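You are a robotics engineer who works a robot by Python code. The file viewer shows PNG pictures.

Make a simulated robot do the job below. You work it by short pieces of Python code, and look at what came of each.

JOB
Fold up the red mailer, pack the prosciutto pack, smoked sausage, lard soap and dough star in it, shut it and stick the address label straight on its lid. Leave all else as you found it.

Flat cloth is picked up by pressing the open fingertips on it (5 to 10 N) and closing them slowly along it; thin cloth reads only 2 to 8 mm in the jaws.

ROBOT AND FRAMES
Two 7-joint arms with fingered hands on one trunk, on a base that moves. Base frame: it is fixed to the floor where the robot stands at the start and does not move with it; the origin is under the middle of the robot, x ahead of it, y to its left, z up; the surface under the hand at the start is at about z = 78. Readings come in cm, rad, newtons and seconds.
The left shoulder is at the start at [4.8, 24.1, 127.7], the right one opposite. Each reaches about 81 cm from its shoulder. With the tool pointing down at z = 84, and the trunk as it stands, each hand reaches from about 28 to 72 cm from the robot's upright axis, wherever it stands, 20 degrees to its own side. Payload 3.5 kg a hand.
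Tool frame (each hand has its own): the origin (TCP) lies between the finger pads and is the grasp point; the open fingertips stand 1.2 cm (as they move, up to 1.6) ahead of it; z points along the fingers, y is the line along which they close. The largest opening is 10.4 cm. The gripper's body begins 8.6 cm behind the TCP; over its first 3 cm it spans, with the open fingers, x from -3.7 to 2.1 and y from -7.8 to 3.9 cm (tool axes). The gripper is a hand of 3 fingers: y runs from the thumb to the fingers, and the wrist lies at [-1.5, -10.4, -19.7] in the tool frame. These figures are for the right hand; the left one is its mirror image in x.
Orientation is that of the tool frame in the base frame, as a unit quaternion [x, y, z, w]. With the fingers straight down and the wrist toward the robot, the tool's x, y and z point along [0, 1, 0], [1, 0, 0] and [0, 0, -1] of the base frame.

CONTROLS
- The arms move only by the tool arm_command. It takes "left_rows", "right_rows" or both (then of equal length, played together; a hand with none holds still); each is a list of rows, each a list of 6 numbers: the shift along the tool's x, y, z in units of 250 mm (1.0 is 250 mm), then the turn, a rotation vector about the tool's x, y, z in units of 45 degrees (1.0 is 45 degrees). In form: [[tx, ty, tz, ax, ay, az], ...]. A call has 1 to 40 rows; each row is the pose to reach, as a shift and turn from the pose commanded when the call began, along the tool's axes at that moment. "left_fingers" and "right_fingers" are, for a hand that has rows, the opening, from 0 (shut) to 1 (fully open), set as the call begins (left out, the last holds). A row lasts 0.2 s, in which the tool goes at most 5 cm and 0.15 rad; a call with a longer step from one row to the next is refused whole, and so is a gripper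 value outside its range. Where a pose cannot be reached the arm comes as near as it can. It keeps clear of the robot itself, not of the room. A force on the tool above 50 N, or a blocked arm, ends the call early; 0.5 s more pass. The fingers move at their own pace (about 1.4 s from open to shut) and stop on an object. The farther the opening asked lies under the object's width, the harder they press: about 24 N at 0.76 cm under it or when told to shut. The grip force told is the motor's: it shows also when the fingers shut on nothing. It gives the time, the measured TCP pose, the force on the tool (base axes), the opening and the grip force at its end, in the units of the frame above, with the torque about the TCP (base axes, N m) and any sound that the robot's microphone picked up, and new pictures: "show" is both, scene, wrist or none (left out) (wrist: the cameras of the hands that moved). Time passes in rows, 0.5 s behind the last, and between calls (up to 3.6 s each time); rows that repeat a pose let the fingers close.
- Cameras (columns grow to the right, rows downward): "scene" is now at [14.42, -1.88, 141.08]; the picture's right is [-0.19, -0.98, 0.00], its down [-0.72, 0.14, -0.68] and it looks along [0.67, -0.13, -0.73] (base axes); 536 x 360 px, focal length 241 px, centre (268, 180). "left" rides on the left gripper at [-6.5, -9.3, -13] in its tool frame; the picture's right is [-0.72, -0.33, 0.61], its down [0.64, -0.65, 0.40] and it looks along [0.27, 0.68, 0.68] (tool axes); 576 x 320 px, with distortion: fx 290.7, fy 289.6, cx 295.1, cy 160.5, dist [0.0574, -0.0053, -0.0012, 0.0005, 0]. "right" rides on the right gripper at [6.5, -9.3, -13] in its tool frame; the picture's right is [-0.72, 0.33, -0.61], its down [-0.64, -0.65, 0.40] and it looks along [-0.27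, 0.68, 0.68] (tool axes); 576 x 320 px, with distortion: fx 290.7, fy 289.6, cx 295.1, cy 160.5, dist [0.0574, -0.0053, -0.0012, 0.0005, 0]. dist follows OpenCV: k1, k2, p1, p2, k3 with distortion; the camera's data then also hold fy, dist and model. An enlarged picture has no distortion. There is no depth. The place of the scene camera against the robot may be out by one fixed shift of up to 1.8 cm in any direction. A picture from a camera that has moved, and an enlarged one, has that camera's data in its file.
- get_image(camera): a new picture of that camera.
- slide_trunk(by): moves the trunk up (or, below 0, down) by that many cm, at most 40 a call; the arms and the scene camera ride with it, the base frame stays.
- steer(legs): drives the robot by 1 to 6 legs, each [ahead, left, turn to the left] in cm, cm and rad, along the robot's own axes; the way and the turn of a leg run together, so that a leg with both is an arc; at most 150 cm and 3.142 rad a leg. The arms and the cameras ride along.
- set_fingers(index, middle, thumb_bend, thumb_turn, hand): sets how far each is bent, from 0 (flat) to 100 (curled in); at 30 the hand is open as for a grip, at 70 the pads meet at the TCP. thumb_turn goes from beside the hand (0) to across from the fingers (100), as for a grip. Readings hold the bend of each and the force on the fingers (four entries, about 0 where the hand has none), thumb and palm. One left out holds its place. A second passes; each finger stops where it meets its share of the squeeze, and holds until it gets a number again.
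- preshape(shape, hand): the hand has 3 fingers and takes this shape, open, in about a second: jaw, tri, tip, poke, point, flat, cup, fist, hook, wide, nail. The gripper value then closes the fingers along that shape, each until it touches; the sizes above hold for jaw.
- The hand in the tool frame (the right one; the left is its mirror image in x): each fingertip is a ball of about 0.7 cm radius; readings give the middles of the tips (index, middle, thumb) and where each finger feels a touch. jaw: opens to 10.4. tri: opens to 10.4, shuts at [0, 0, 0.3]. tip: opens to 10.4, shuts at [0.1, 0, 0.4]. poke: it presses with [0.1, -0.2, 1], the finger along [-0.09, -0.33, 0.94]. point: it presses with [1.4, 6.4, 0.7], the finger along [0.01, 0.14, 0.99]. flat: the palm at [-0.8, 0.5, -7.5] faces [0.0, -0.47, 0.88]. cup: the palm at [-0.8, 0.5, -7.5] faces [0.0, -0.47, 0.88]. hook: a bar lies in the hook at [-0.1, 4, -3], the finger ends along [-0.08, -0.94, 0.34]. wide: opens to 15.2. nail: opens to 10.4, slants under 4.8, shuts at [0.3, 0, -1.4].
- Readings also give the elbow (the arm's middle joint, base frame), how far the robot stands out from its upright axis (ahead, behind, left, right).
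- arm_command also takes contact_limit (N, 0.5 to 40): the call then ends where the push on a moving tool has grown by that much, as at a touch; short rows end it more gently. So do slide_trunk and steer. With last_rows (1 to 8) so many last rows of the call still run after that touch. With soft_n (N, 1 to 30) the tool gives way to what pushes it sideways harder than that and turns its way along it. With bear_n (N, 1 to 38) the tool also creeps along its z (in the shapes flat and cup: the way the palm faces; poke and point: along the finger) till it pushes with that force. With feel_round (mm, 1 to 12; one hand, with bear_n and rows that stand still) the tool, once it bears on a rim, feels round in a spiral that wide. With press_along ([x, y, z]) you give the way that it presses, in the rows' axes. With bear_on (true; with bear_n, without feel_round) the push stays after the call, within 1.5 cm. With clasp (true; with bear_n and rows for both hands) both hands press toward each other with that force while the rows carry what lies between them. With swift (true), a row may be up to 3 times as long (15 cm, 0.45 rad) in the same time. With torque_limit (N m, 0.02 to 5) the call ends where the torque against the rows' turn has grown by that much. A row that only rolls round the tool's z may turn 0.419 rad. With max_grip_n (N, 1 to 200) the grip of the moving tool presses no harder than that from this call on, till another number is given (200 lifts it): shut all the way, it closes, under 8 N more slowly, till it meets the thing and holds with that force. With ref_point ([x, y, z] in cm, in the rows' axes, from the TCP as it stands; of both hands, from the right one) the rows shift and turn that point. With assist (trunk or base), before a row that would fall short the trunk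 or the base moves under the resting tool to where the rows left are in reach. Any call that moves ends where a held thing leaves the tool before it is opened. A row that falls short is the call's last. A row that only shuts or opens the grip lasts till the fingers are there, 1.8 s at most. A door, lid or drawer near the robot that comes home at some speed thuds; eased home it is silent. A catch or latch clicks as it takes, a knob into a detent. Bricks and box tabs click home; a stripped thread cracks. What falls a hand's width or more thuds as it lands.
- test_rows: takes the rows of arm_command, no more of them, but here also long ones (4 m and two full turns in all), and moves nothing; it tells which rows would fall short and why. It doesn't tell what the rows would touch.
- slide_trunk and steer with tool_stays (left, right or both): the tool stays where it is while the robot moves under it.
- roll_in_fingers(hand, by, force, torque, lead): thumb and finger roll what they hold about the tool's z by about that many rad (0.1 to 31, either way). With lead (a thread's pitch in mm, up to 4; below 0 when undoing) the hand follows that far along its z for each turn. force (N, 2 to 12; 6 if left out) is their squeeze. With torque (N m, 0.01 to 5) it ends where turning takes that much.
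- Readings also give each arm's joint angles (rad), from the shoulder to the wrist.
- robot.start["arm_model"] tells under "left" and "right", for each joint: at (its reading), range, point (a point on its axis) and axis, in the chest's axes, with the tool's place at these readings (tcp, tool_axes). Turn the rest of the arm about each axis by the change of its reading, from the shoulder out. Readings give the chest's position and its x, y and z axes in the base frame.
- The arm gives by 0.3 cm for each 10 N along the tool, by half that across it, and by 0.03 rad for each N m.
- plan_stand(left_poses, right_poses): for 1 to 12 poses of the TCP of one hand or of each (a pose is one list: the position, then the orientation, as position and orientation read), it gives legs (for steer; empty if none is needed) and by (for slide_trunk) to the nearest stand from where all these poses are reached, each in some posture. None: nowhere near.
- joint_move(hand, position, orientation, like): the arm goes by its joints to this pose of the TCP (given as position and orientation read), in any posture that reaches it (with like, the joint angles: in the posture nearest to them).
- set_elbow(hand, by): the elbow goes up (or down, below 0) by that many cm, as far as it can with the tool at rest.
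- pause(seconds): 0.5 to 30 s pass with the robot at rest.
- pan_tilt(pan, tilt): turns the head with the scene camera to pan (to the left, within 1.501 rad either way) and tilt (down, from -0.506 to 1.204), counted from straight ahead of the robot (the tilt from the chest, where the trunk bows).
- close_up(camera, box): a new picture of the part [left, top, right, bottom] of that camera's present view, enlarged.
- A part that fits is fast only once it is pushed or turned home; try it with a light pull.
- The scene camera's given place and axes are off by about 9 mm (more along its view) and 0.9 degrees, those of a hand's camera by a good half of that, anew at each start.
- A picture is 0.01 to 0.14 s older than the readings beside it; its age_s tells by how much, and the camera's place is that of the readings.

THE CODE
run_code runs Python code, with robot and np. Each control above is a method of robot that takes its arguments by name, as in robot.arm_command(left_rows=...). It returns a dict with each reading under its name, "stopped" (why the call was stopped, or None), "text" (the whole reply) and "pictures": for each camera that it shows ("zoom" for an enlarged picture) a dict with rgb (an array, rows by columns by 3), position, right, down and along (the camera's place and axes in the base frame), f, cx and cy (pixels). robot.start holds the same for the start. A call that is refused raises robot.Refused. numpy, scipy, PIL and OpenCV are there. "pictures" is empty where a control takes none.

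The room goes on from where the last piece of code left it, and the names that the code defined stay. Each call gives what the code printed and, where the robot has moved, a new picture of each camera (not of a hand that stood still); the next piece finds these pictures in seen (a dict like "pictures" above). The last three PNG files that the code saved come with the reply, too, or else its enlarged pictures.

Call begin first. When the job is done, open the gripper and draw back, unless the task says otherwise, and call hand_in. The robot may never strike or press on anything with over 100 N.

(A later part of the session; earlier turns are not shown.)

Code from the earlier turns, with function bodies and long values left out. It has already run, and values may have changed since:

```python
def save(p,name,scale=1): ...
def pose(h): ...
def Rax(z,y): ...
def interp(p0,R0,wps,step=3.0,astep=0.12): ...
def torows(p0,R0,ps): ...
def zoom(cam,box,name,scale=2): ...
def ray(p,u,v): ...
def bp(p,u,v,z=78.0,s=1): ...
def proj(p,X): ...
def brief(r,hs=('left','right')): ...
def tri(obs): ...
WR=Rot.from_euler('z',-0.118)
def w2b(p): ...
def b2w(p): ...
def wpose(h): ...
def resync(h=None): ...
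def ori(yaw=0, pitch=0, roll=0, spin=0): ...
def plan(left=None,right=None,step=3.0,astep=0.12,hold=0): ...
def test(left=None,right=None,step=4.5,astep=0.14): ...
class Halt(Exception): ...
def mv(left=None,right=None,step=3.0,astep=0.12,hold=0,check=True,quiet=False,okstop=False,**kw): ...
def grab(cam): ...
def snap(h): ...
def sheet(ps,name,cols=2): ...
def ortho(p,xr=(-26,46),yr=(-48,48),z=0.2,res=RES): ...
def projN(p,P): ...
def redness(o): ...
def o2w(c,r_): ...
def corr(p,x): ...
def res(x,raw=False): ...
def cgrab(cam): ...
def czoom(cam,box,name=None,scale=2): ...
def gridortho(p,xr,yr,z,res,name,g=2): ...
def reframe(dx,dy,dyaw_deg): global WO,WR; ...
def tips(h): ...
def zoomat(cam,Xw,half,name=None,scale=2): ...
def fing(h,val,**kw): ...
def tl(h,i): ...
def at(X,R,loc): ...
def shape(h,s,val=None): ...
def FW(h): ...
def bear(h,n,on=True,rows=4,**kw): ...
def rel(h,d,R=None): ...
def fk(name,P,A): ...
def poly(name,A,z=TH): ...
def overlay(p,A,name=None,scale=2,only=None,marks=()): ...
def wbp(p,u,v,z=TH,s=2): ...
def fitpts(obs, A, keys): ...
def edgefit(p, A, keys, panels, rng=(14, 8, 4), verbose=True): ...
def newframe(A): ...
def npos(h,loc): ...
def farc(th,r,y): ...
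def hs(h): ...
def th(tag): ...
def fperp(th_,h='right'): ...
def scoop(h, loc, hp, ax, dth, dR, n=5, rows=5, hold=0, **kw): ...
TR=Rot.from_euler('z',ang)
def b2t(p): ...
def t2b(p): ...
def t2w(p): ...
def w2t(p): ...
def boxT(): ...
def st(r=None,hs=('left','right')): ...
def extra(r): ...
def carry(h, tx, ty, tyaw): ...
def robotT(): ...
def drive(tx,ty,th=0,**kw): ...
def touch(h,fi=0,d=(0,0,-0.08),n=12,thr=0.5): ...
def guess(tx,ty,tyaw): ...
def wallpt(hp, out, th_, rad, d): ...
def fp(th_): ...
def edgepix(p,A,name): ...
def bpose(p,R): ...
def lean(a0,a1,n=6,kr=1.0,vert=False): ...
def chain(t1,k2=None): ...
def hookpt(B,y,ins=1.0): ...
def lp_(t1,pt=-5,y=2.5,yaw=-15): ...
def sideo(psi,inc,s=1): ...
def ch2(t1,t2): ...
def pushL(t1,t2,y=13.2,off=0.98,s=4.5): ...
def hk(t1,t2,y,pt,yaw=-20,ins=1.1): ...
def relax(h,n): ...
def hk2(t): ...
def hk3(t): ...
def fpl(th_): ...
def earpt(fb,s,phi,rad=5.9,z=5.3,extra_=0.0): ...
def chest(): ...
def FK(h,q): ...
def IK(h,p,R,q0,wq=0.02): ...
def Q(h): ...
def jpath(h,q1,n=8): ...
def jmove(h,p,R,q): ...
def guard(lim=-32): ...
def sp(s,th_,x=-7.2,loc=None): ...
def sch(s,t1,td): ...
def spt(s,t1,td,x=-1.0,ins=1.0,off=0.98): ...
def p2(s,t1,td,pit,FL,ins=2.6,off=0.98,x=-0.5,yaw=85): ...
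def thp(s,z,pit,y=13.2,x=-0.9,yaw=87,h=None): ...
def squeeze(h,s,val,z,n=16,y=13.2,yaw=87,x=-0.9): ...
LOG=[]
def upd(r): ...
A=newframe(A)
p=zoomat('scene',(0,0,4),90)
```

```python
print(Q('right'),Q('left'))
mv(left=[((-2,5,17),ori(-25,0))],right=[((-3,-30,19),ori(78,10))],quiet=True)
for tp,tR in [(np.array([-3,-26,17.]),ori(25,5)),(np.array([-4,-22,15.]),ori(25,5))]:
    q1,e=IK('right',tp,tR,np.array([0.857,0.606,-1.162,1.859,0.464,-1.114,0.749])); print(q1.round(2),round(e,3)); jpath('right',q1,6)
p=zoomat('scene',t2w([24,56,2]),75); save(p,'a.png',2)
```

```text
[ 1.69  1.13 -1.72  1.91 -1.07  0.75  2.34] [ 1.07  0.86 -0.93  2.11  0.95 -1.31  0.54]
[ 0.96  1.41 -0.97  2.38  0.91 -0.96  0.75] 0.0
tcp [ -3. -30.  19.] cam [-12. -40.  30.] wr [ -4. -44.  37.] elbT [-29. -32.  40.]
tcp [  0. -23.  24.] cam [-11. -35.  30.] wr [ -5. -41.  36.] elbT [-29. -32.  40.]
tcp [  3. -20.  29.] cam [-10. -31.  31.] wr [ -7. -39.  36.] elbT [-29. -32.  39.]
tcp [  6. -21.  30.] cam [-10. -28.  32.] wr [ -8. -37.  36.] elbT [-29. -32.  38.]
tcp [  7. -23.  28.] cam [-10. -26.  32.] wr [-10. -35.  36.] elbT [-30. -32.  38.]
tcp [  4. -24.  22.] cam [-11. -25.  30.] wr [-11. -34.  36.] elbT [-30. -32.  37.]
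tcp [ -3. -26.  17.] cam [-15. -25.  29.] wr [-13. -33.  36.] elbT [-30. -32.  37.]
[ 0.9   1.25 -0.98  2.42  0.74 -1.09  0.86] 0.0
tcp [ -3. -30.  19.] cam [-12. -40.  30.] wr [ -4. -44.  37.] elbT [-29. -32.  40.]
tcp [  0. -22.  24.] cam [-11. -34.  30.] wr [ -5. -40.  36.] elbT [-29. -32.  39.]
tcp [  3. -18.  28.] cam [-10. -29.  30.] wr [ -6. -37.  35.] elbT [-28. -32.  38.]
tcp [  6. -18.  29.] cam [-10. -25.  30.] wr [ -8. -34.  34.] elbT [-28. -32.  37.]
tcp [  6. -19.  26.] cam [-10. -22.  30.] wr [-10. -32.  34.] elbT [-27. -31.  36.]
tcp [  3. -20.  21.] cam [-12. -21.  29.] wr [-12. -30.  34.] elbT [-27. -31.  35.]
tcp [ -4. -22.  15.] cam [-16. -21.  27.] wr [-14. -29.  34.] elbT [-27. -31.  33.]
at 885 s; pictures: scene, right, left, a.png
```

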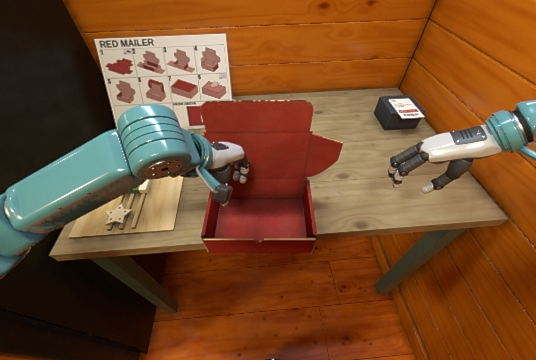

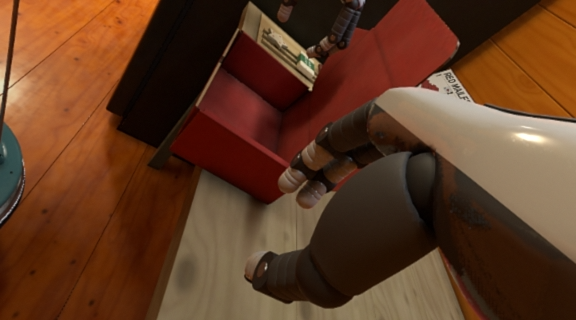

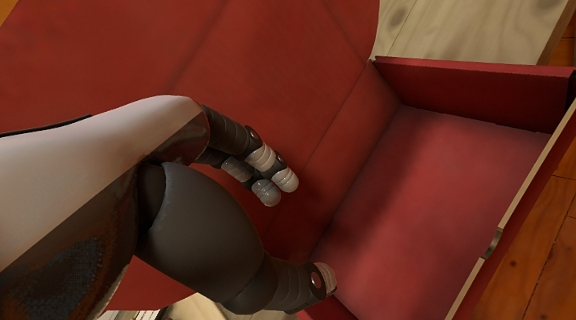

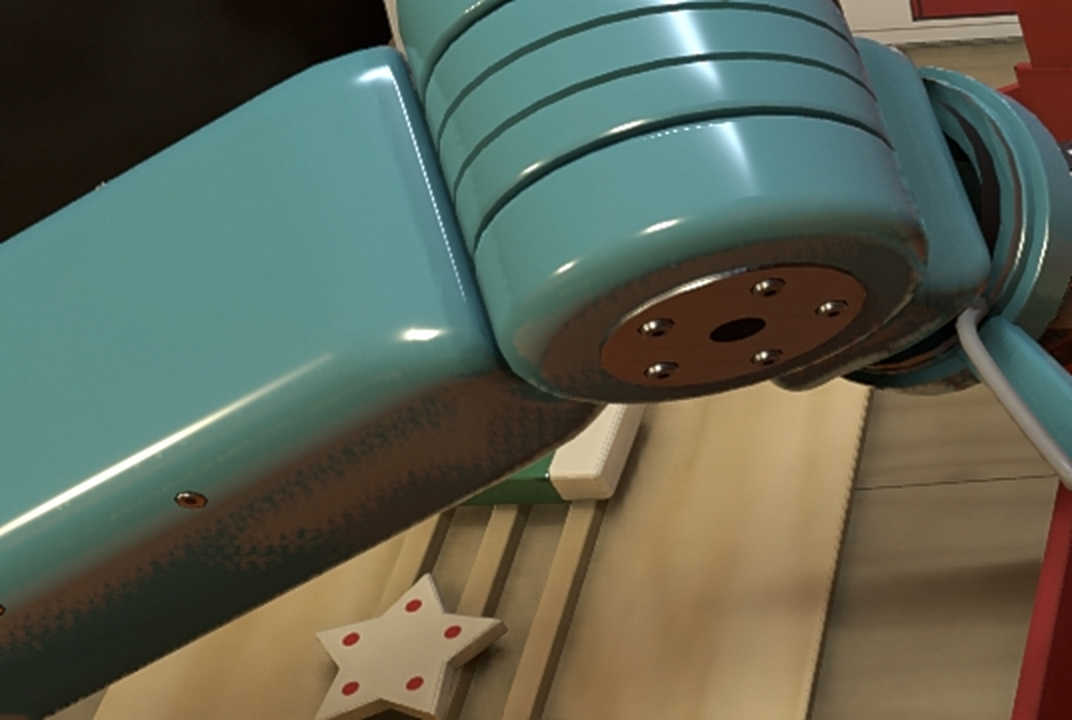

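```python
drive(-53.7,20.0)
tp,tR=np.array([-14,-26,16.]),ori(25,5)
q1,e=IK('right',tp,tR,np.array([0.857,0.606,-1.162,1.859,0.464,-1.114,0.749])); jmove('right',tp,tR,q1)
wl=[((-14,8,10),ori(-25,20)),((-12,8,2.2),ori(-25,20))]; wr=[((-14,-12,10),ori(25,20)),((-12,-8,2.2),ori(25,20))]
mv(left=wl,right=wr,left_fingers=0.0,right_fingers=0.0,max_grip_n=14); upd(robot.pause(seconds=0.7))
print(tips('left').round(1),tips('right').round(1))
p=zoomat('scene',t2w([24,56,2]),60); save(p,'a.png',2); G1=p
```

```text
t 886.6 stopped: None
  l [-11.73   2.5   16.9 ] dp [0. 0. 0.] da 0.0 F [-0.1 -0.4 -0.5] w 5.13 ff [0.0, 0.0, 0.1, 0.1, 0.1, 0.0] elbT [-22.  55.  27.]
  r [-12.87 -32.43  19.03] dp [0. 0. 0.] da 0.0 F [ 0.3  0.9 -0.7] w 4.25 ff [0.0, 0.0, 0.0, 0.0, 0.1, 0.0] elbT [-40. -34.  40.]
robot (array([-53.63,  19.41]), np.float64(0.07422754586033105))
t 890.2 stopped: None
  r [-13.97 -26.03  16.04] dp [0. 0. 0.] da 0.0 F [-0.5  0.3 -0.5] w 4.25 ff [0.0, 0.0, 0.0, 0.0, 0.1, 0.0] elbT [-39. -33.  35.]
[ 0.9   1.32 -0.95  2.44  0.8  -1.05  0.84]
t 892.7 stopped: None
  l [-12.08   8.03   2.03] dp [-0.08  0.03 -0.17] da 0.3 F [-0.3  0.4 -0.9] w 0.0 ff [0.0, 0.0, 0.0, 0.0, 0.1, 0.0] elbT [-34.  62.  20.]
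  r [-12.1   -7.85   2.06] dp [-0.1   0.15 -0.14] da 0.2 F [-0.1 -0.1 -0.2] w 0.0 ff [0.0, 0.0, 0.0, 0.1, 0.1, 0.0] elbT [-34. -20.  18.]
[[-11.9   7.3   1.8]
 [-11.5   9.    1.7]
 [-12.3   8.2   1.7]] [[-12.   -7.2   1.9]
 [-11.5  -8.8   1.8]
 [-12.4  -8.1   1.8]]
at 894 s; pictures: scene, right, left, a.png
```

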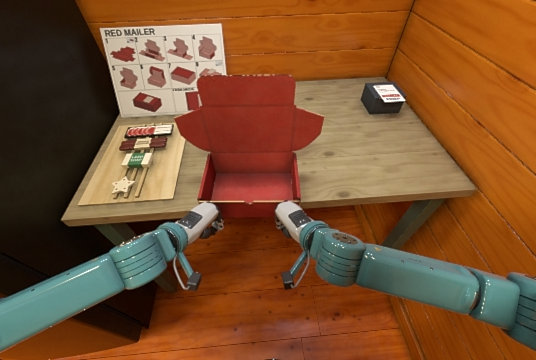

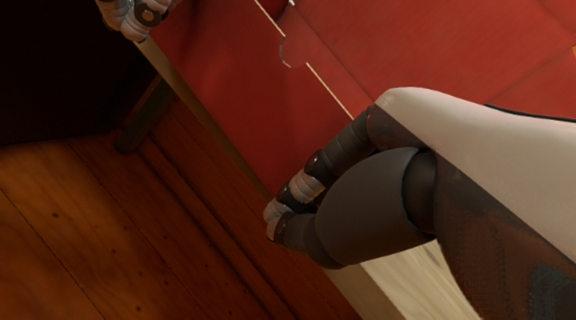

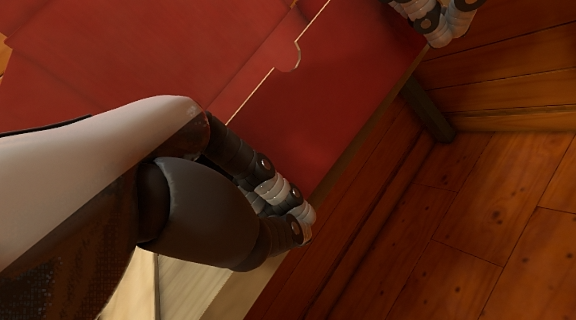

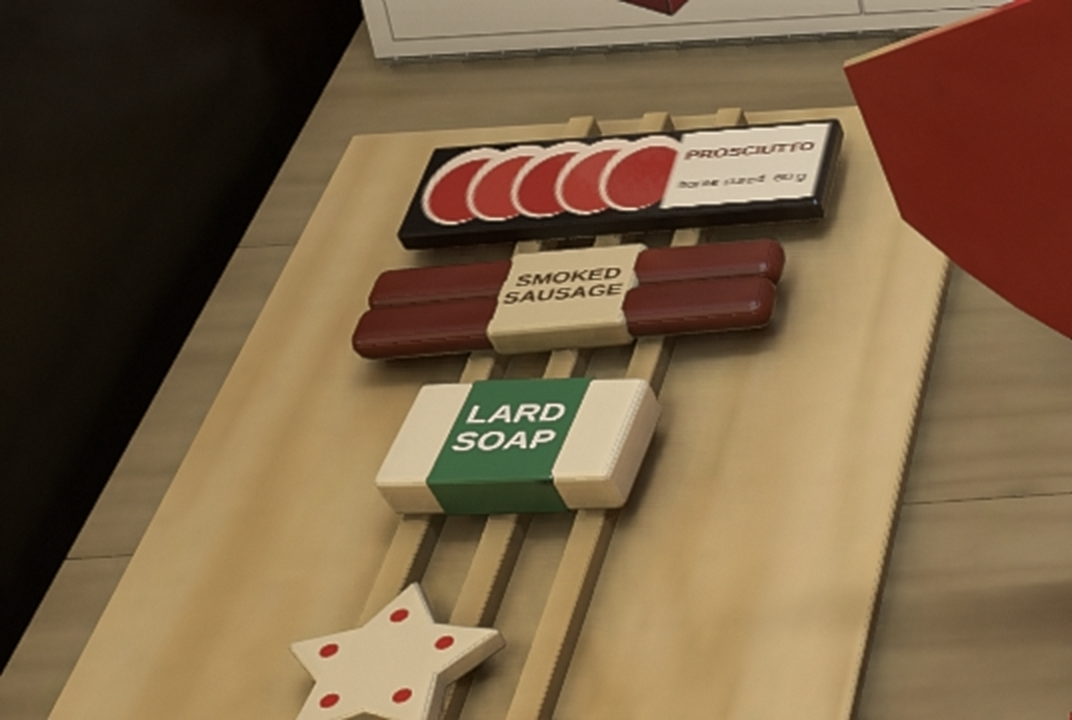

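```python
def oT(yaw=0,pitch=0,roll=0): return WR.inv()*TR*ori(yaw,pitch,roll)
mv(left=[((-11,8,2.8),ori(-20,38))],right=[((-11,-8,2.8),ori(20,38))],quiet=True)
mv(left=[((-9.2,8,2.8),ori(-20,38)),(t2w([4.2,27.8,2.8]),oT(-20,38))],right=[((-9.2,-8,2.8),ori(20,38)),(t2w([4.2,11.8,2.8]),oT(20,38))],step=0.7)
mv(left=[(t2w([-2,29,5]),oT(-20,30))],right=[(t2w([-2,8,5]),oT(20,30))],quiet=True)
p=cgrab('scene'); A.update(guess(13.4,19.8,0)); A=edgefit(p,A,['pose'],['front','sideL','sideR','dustL','dustR','tuck'],rng=(8,5,3)); overlay(p,A,'a.png',2)
```

```text
t 900.7 stopped: None
  l [-1.33  7.93  2.94] dp [-0.17 -0.01  0.14] da 0.3 F [ 0.  -0.9  0.1] w 0.0 ff [0.0, 0.1, 0.1, 0.0, 0.0, 0.0] elbT [-35.  55.  16.]
  r [ 0.19 -7.99  2.73] dp [-0.02  0.01 -0.07] da 0.4 F [-0.8  0.2  0.4] w 0.0 ff [0.0, 0.0, 0.1, 0.0, 0.1, 0.0] elbT [-32. -18.  18.]
{'pose': [10.01, 0.36, 5.27]} n 200 med 0.06
at 902 s; pictures: scene, right, left, a.png
```

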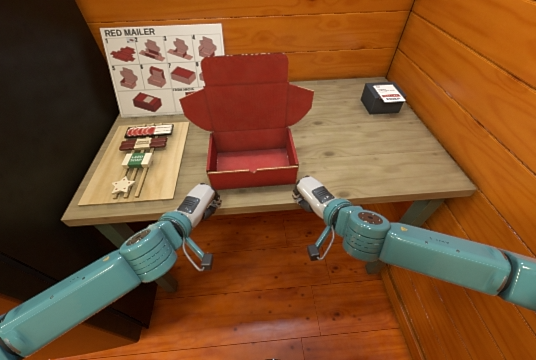

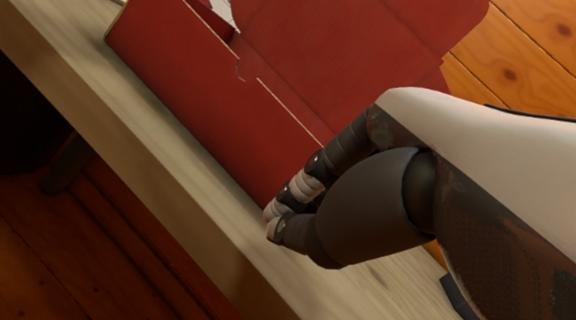

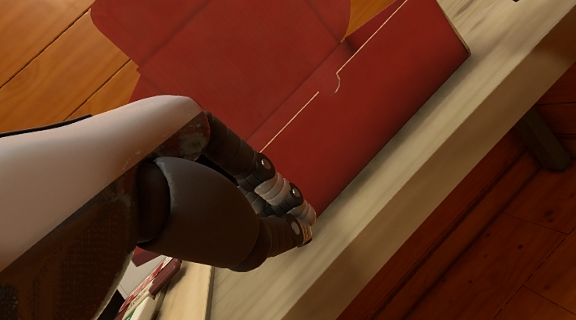

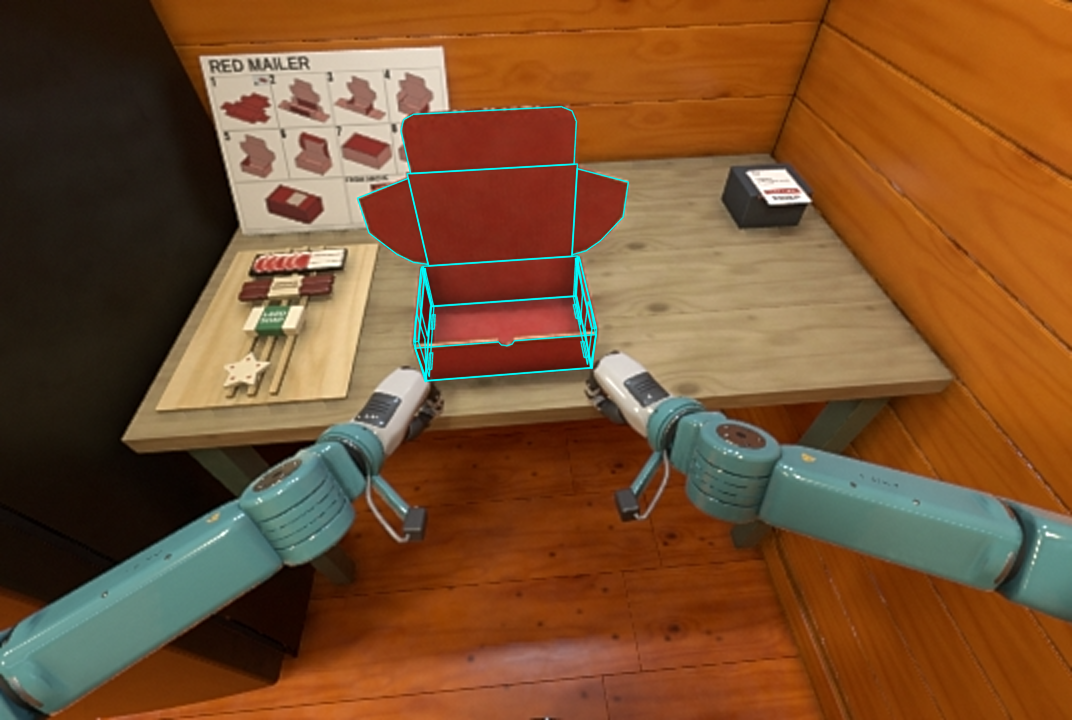

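```python
A=newframe(A); resync(); print(boxT())
G1=zoomat('scene',t2w([24,56,2]),75); save(G1,'a.png',2)
mv(left=[(t2w([-12,30,8]),oT(-25,25))],right=[(t2w([-12,-14,12]),oT(20,20))],quiet=True,left_fingers=0.8,right_fingers=0.5,max_grip_n=14)
drive(-44,31)
r=upd(robot.pan_tilt(pan=0.3,tilt=0.85))
G2=zoomat('scene',t2w([24,56,2]),85); save(G2,'b.png',2)
```

```text
(array([14.68, 19.3 ]), 0.38)
t 908.8 stopped: None
  l [-16.75  22.24   7.96] dp [0. 0. 0.] da 0.0 F [ 0.3 -0.6 -0.4] w 8.38 ff [0.1, 0.1, 0.0, 0.0, 0.0, 0.1] elbT [-29.  76.  20.]
  r [-17.07 -21.79  12.21] dp [0. 0. 0.] da 0.0 F [ 0.3  0.  -0.1] w 5.13 ff [0.0, 0.0, 0.0, 0.0, 0.1, 0.1] elbT [-36. -23.  43.]
robot (array([-43.86,  30.57]), np.float64(0.1315233253734134))
at 910 s; pictures: scene, right, left, a.png, b.png
```

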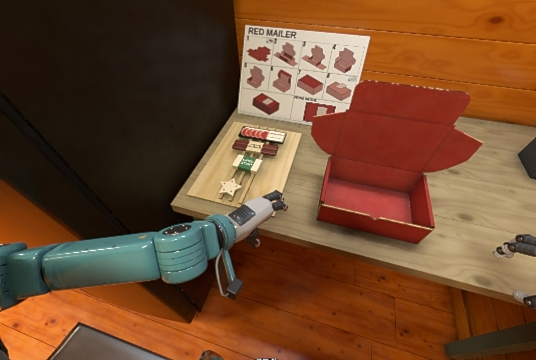

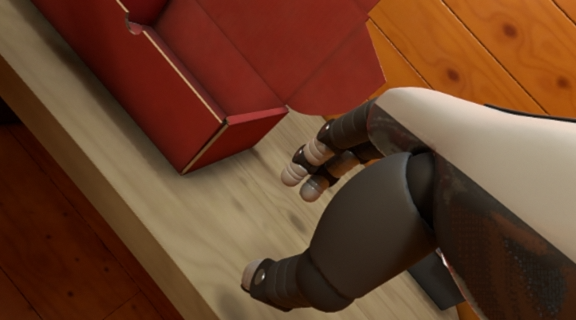

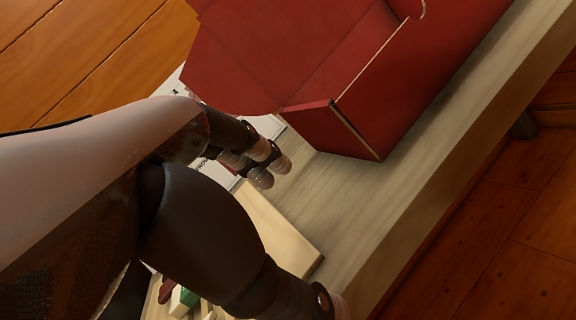

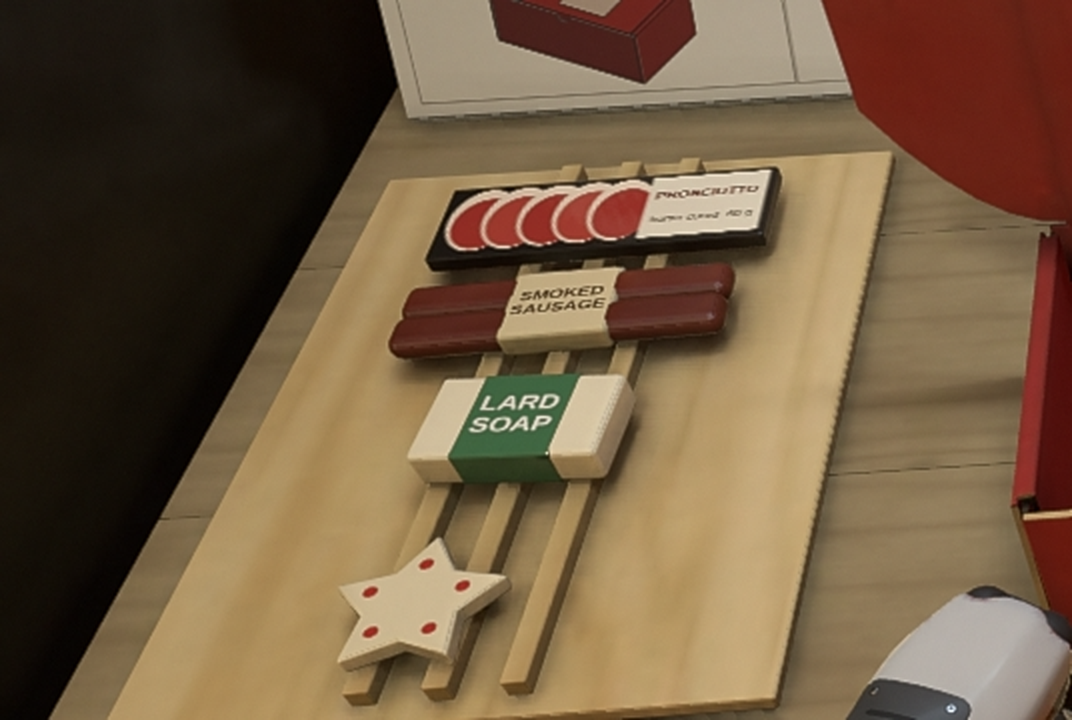

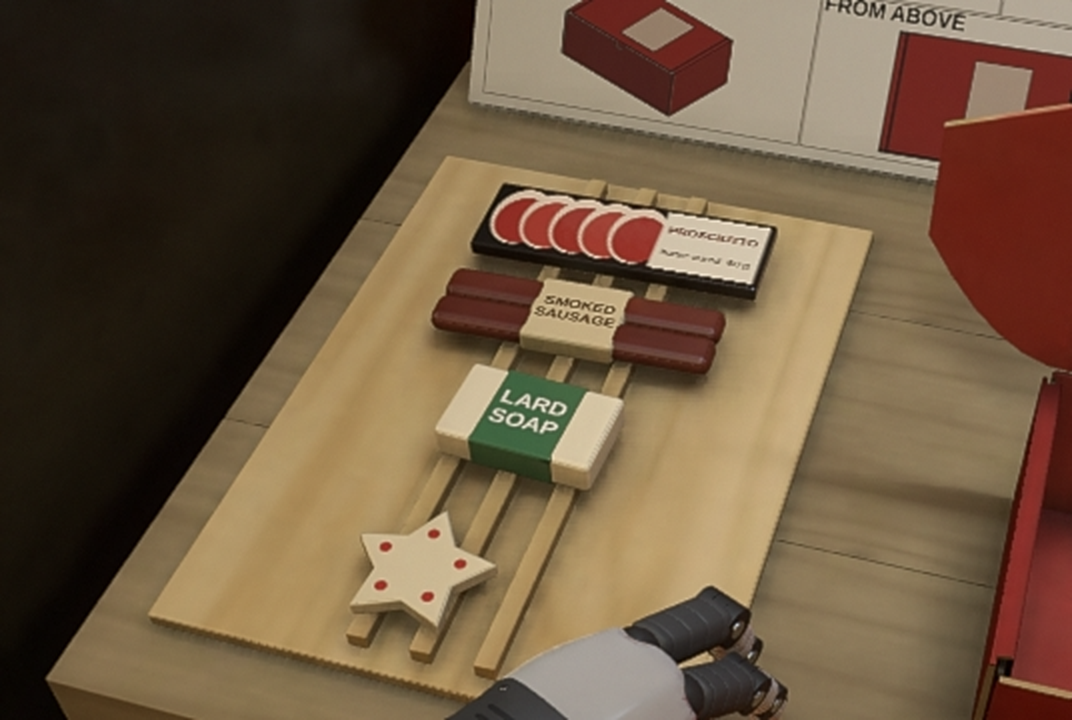

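```python
def rayT(p,u,v,s=2):
    d=np.array(p['along'])+np.array(p['right'])*(u/s-p['cx'])/p['f']+np.array(p['down'])*(v/s-p['cy'])/p['f']; o=b2t(np.array(p['position'])); d=b2t(np.array(p['position'])+d)-o
    return o,d/np.linalg.norm(d)
def triT(obs):
    M=np.zeros((3,3)); b=np.zeros(3); R_=[rayT(*o) for o in obs]
    for o,d in R_: P=np.eye(3)-np.outer(d,d); M+=P; b+=P@o
    X=np.linalg.solve(M,b); return X,max(np.linalg.norm(np.cross(X-o,d)) for o,d in R_)
def bpT(p,u,v,z,s=2):
    o,d=rayT(p,u,v,s); return o+d*(z-o[2])/d[2]
pts={'star0':(440,538,448,511),'star1':(508,576,495,566),'star2':(449,655,437,621),'star3':(337,661,350,605),'star4':(338,586,360,534),
'soapBL':(444,380,475,365),'soapBR':(626,376,622,398),'soapFR':(598,456,586,469),'soapFL':(408,460,435,430),
'prBL':(455,190,502,183),'prBR':(779,167,777,225),'prFR':(764,233,755,286),'prFL':(426,259,471,241),
'saBL':(519,274,545,279),'saBR':(623,267,633,292),'saFR':(607,335,612,350),'saFL':(498,341,520,336),
'rail1':(342,692,346,634),'rail3':(502,683,474,664),'trBR':(891,152,872,231),'trBL':(391,181,447,157)}
for k,(a,b,c,d) in pts.items():
    X,e=triT([(G1,a,b),(G2,c,d)]); print(k,X.round(1),round(e,2))
```

```text
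star0 [11.6 55.7  4. ] 0.17
star1 [ 9.5 52.7  3.6] 0.11
star2 [ 6.3 54.3  2.9] 0.22
star3 [ 5.4 57.7  4. ] 0.15
star4 [ 9.2 58.9  4.1] 0.12
soapBL [19.7 57.4  5.1] 0.13
soapBR [20.5 50.3  4. ] 0.18
soapFR [16.  50.7  3.6] 0.16
soapFL [15.5 57.9  4.6] 0.18
prBL [34.7 61.7  4. ] 0.09
prBR [35.7 46.4  3.6] 0.17
prFR [30.8 46.4  3.3] 0.18
prFL [29.5 61.6  4. ] 0.14
saBL [27.3 56.5  4.5] 0.07
saBR [27.7 52.   4.2] 0.15
saFR [23.5 51.9  3.9] 0.25
saFL [23.1 56.4  4.2] 0.14
rail1 [ 4.4 57.6  3.3] 0.12
rail3 [ 4.8 52.   2.8] 0.17
trBR [38.5 41.7  2.1] 0.16
trBL [38.1 66.5  2.4] 0.11
at 910 s; pictures: none, as the robot has not moved
```

```python
mv(left=[(t2w([-2,44,14]),oT(-15,15))],quiet=True)
drive(-44,20)
def lgo(way,step=6.0,**kw):
    # left hand moves piecewise, watching the elbow near the fridge
    t=test(left=way)
    if not t.startswith('every row is in reach'): print(t); raise Halt('reach')
    ps=plan(way,None,step,0.3)['left']
    for w in ps:
        r=mv(left=[w],check=False,quiet=True,**kw); e=b2t(r['left_elbow'])
        if e[0]>-23 and e[1]>65: st(r,('left',)); raise Halt('elbow')
    st(r,('left',)); print('  T',w2t(wpose('left')[0]).round(1),Q('left')); return r
lgo([(t2w([6,48,16]),oT(5,10)),(t2w([14,58,16]),oT(15,10))])
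p=cgrab('left'); H1=p; save(p,'a.png',2)
```

```text
t 912.7 stopped: None
  l [-16.91  14.33  14.  ] dp [0. 0. 0.] da 0.0 F [-0.  -0.6 -0.2] w 8.38 ff [0.0, 0.1, 0.0, 0.1, 0.0, 0.0] elbT [-25.  64.  21.]
  r [-17.38 -32.37  12.14] dp [0. 0. 0.] da 0.0 F [-0.9  0.9 -0.7] w 5.13 ff [0.0, 0.1, 0.1, 0.1, 0.0, 0.0] elbT [-36. -34.  43.]
  >> the left forearm leant on something, up to 7 N
robot (array([-44.12,  20.76]), np.float64(-0.04036401316583211))
t 917.9 stopped: None
  l [-0.4  38.64 16.09] dp [ 0.03 -0.07  0.09] da 0.2 F [-0.6 -0.3 -1. ] w 8.38 ff [0.0, 0.0, 0.0, 0.1, 0.1, 0.1] elbT [-24.  68.  28.]
  T [14.  57.9 16.1] [ 0.8   0.98 -0.59  1.84  0.55 -1.26  0.85]
at 918 s; pictures: scene, right, left, a.png
```

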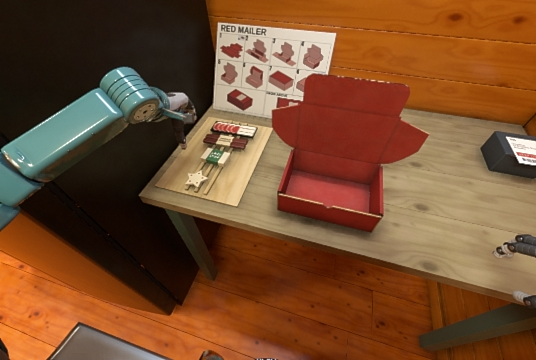

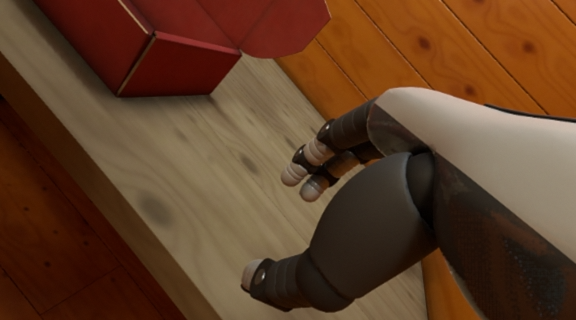

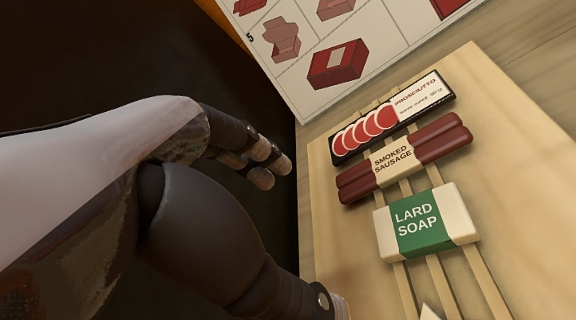

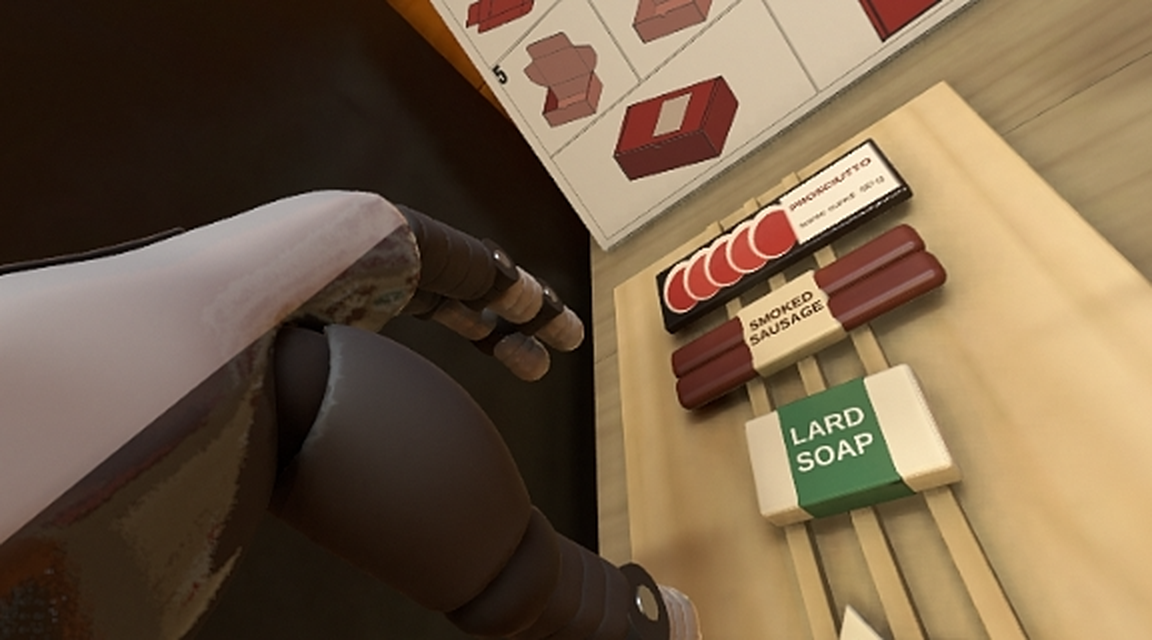

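```python
for t in LOG[-40:]:
    if 'leant' in t: print([l for l in t.split('\n') if l.startswith(('t:','left_elbow')) or 'leant' in l])
r=upd(robot.pan_tilt(pan=0.9,tilt=0.7)); F1=cgrab('scene'); save(F1,'a.png',2)
r=upd(robot.pan_tilt(pan=1.1,tilt=0.1)); F2=cgrab('scene'); save(F2,'b.png',2)
```

```text
['t: 911.1', 'left_elbow: [32.6, 52.5, 99.29]', 'the left forearm leant on something, up to 9 N']
['t: 912.7', 'left_elbow: [30.66, 42.03, 99.29]', 'the left forearm leant on something, up to 7 N']
at 921 s; pictures: scene, a.png, b.png
```

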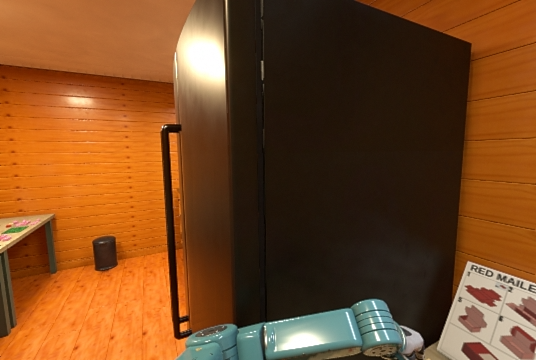

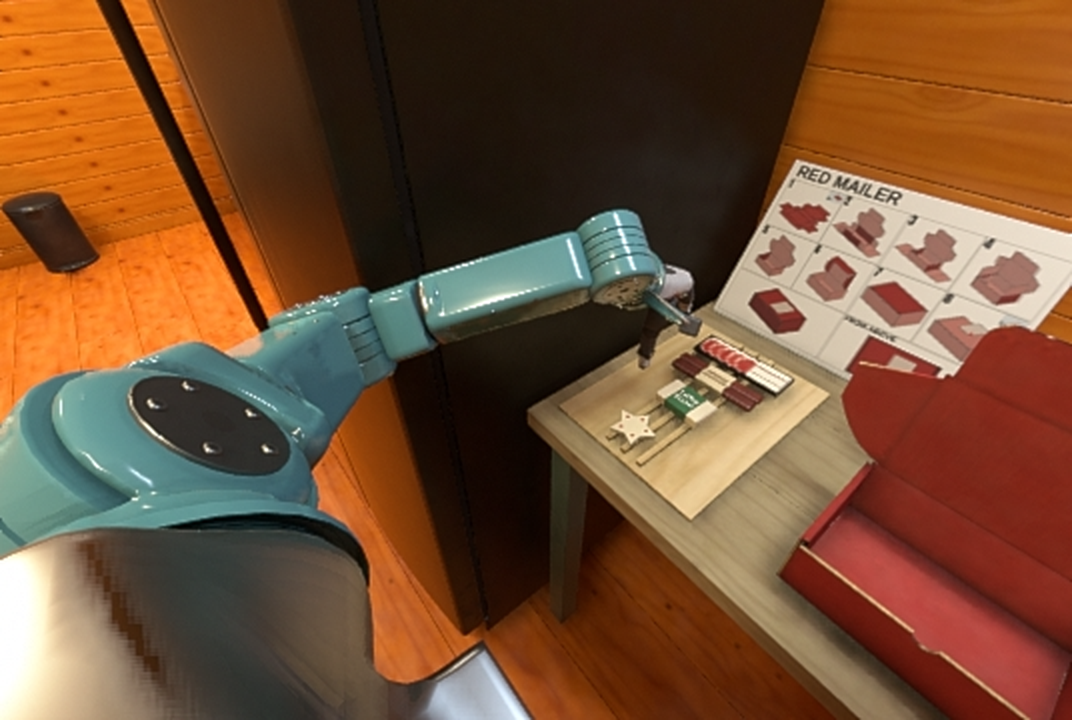

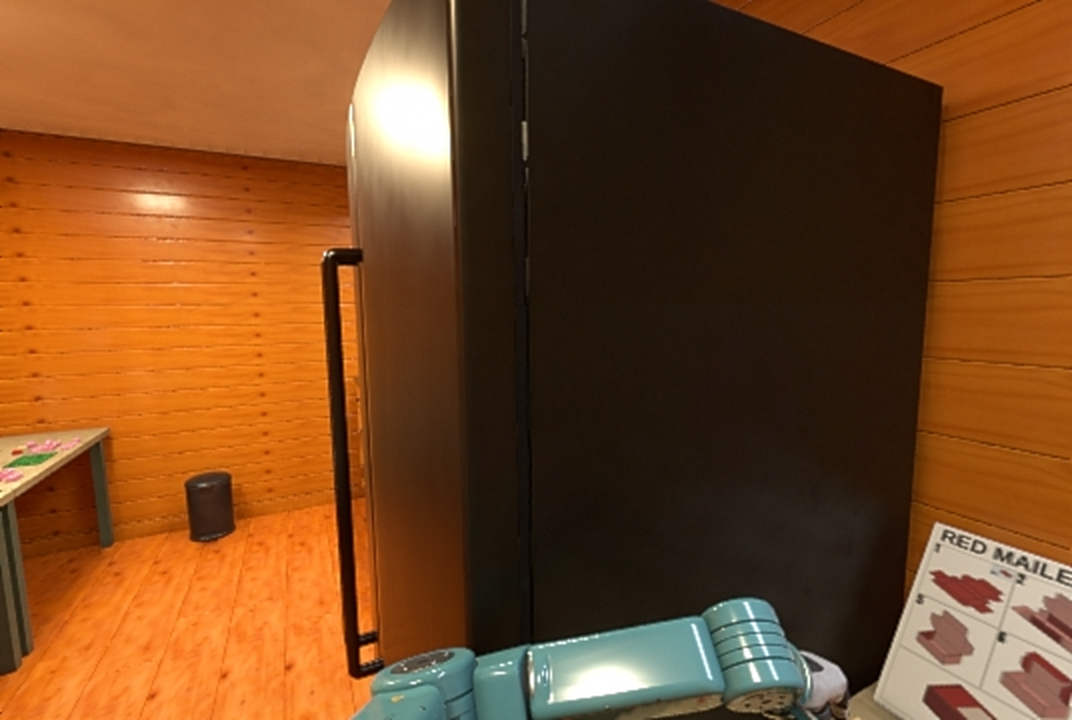

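```python
print('fridge body corner',bpT(F1,487,628,-78).round(1),'door',bpT(F1,465,633,-78).round(1),bpT(F1,465,633,-73).round(1))
for u,v in [(530,300),(462,300),(930,300)]:
    o,d=rayT(F2,u,v); print([ (o+d*(y-o[1])/d[1]).round(1).tolist() for y in (72,75,78)])
r=upd(robot.pan_tilt(pan=0.15,tilt=0.85))
H1z=czoom('left',[290,40,560,290],'a.png',2); print(H1z['rgb'].shape)
G3=zoomat('scene',t2w([24,56,2]),75); save(G3,'b.png',2)
```

```text
fridge body corner [-11.4  74.4 -78. ] door [-16.6  76.9 -78. ] [-17.1  75.1 -73. ]
[[-10.7, 72.0, 63.2], [-9.3, 75.0, 63.2], [-7.8, 78.0, 63.2]]
[[-17.7, 72.0, 63.2], [-16.7, 75.0, 63.2], [-15.7, 78.0, 63.3]]
[[63.7, 72.0, 62.6], [70.3, 75.0, 62.6], [77.0, 78.0, 62.5]]
(320, 576, 3)
at 922 s; pictures: scene, a.png, b.png
```

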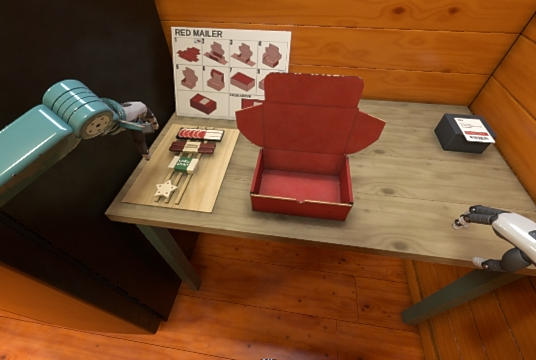

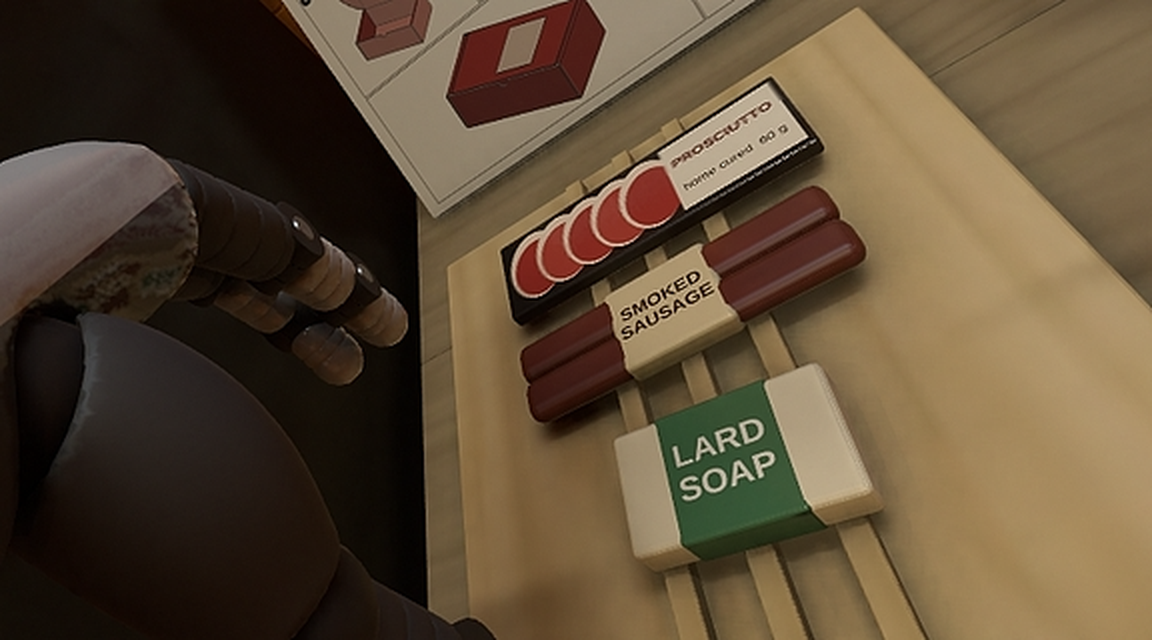

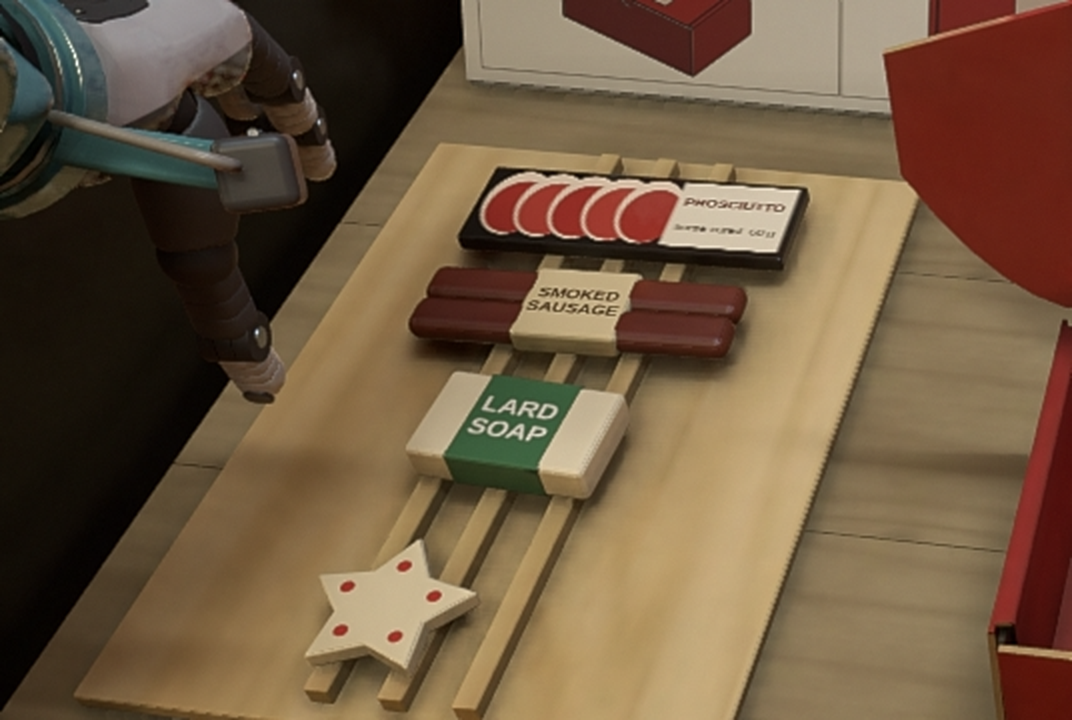

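```python
pts={'prBL':(499,249,496,167),'prBR':(773,77,807,187),'prFR':(820,137,782,255),'prFL':(513,313,458,237),'prFRb':(824,152,782,270),
'saBL':(607,297,541,271),'saBR':(700,244,643,276),'saFR':(738,313,617,340),'saFL':(630,370,510,335),
'soBL':(657,420,492,376),'soBR':(763,381,581,387),'soFR':(808,505,537,474),'soFL':(684,545,442,458),'soFRb':(826,525,545,494),'soFLb':(698,562,451,480),
'rail3':(678,118,733,165),'trBR':(859,7,None,None),'trBL':(448,267,439,144),'sheet':(436,217,466,80)}
GP={}
for k,(a,b,c,d) in pts.items():
    if c is None: continue
    X,e=triT([(H1z,a,b),(G3,c,d)]); GP[k]=X; print(k,X.round(1),round(e,2))
for k,(u,v) in {'s0':(422,539),'s1':(477,593),'s2':(410,670),'s3':(305,656),'s4':(319,575)}.items(): print(k,bpT(G3,u,v,2.9).round(1))
for u,v in [(408,325),(427,290),(747,297),(733,335)]: print(bpT(G3,u,v,2.9).round(1))
```

```text
prBL [36.5 62.6  2.7] 0.13
prBR [36.8 46.8  2.7] 0.0
prFR [31.7 46.6  2.7] 0.01
prFL [31.4 62.5  2.6] 0.22
prFRb [31.7 46.7  1.8] 0.01
saBL [28.8 57.2  3.1] 0.12
saBR [29.6 52.7  2.6] 0.04
saFR [25.1 52.4  2.7] 0.05
saFL [24.9 57.3  2.7] 0.1
soBL [21.5 56.6  3.4] 0.13
soBR [21.2 52.4  3.6] 0.07
soFR [16.7 52.9  2.8] 0.15
soFL [16.8 57.   3.1] 0.08
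soFRb [16.4 52.7  1.9] 0.08
soFLb [16.8 57.2  1.7] 0.0
rail3 [39.1 51.3  1.8] 0.04
trBL [39.3 67.1  1.6] 0.07
sheet [44.3 67.6  1.9] 0.03
s0 [12.5 56.2  2.9]
s1 [10.1 52.9  2.9]
s2 [ 6.2 54.   2.9]
s3 [ 6.3 58.3  2.9]
s4 [10.1 59.5  2.9]
[24.5 62.   2.9]
[26.9 62.1  2.9]
[28.4 47.3  2.9]
[25.8 47.2  2.9]
at 922 s; pictures: none, as the robot has not moved
```

```python
def fclear():
    q=Q('left'); P,R,pts=FK('left',q); e=w2t(pts[3]); w=w2t(pts[5]); L=np.linspace(e,w,12)
    dx=np.maximum(-17-L[:,0],0); dy=np.maximum(73.7-L[:,1],0); return np.hypot(dx,dy).min()
def lgo(way,step=5.0,lim=10.5,**kw):
    t=test(left=way)
    if not t.startswith('every row is in reach'): print(t); raise Halt('reach')
    ps=plan(way,None,step,0.3)['left']; c0=fclear(); cs=[]
    for w in ps:
        r=mv(left=[w],check=False,quiet=True,**kw); c=fclear(); cs.append(round(c))
        if c<lim and c<c0: st(r,('left',)); raise Halt('elbow %.1f'%c)
        c0=c
    st(r,('left',)); print('  T',w2t(wpose('left')[0]).round(1),Q('left'),'clear',cs); return r
_upd=upd
def upd(r):
    for l in r.get('text','').split('\n'):
        if 'leant' in l or 'struck' in l or 'bump' in l: print('  !! ',r.get('t'),l)
    return _upd(r)
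print(fclear())
lgo([(t2w([20,50,14]),oT(0,0))])
drive(-36,18.5); print(fclear())
lgo([(t2w([34.3,54.6,9]),oT(0,0))],left_fingers=0.66)
H2=czoom('left',[200,60,560,310],'a.png',2)
```

```text
7.984925213633997
t 925.1 stopped: None
  l [ 5.57 30.58 14.09] dp [ 0.05 -0.09  0.09] da 0.1 F [-0.6  0.   0.2] w 8.38 ff [0.1, 0.0, 0.0, 0.0, 0.1, 0.0] elbT [-16.  61.  28.]
  T [20.  49.9 14.1] [ 1.07  0.67 -0.73  1.43  0.71 -1.27  0.46] clear [8, 10, 12]
t 926.5 stopped: None
  l [13.64 28.37 14.14] dp [0. 0. 0.] da 0.0 F [-0.6 -0.3  0.3] w 8.38 ff [0.1, 0.0, 0.1, 0.0, 0.0, 0.0] elbT [-8. 59. 27.]
  r [ -9.38 -34.72  12.11] dp [0. 0. 0.] da 0.0 F [-0.3  0.5 -1. ] w 5.13 ff [0.1, 0.0, 0.0, 0.1, 0.0, 0.0] elbT [-28. -36.  43.]
robot (array([-36.06,  18.12]), np.float64(0.07422754586033105))
14.4873004894976
t 928.9 stopped: None
  l [19.97 35.07  9.07] dp [ 0.12 -0.11  0.07] da 0.0 F [-0.2 -0.5  0.1] w 6.95 ff [0.0, 0.0, 0.0, 0.1, 0.0, 0.0] elbT [-4. 55. 29.]
  T [34.4 54.5  9.1] [ 1.2   0.51 -0.71  0.77  0.82 -0.97  0.05] clear [15, 16, 18]
at 929 s; pictures: scene, right, left, a.png
```

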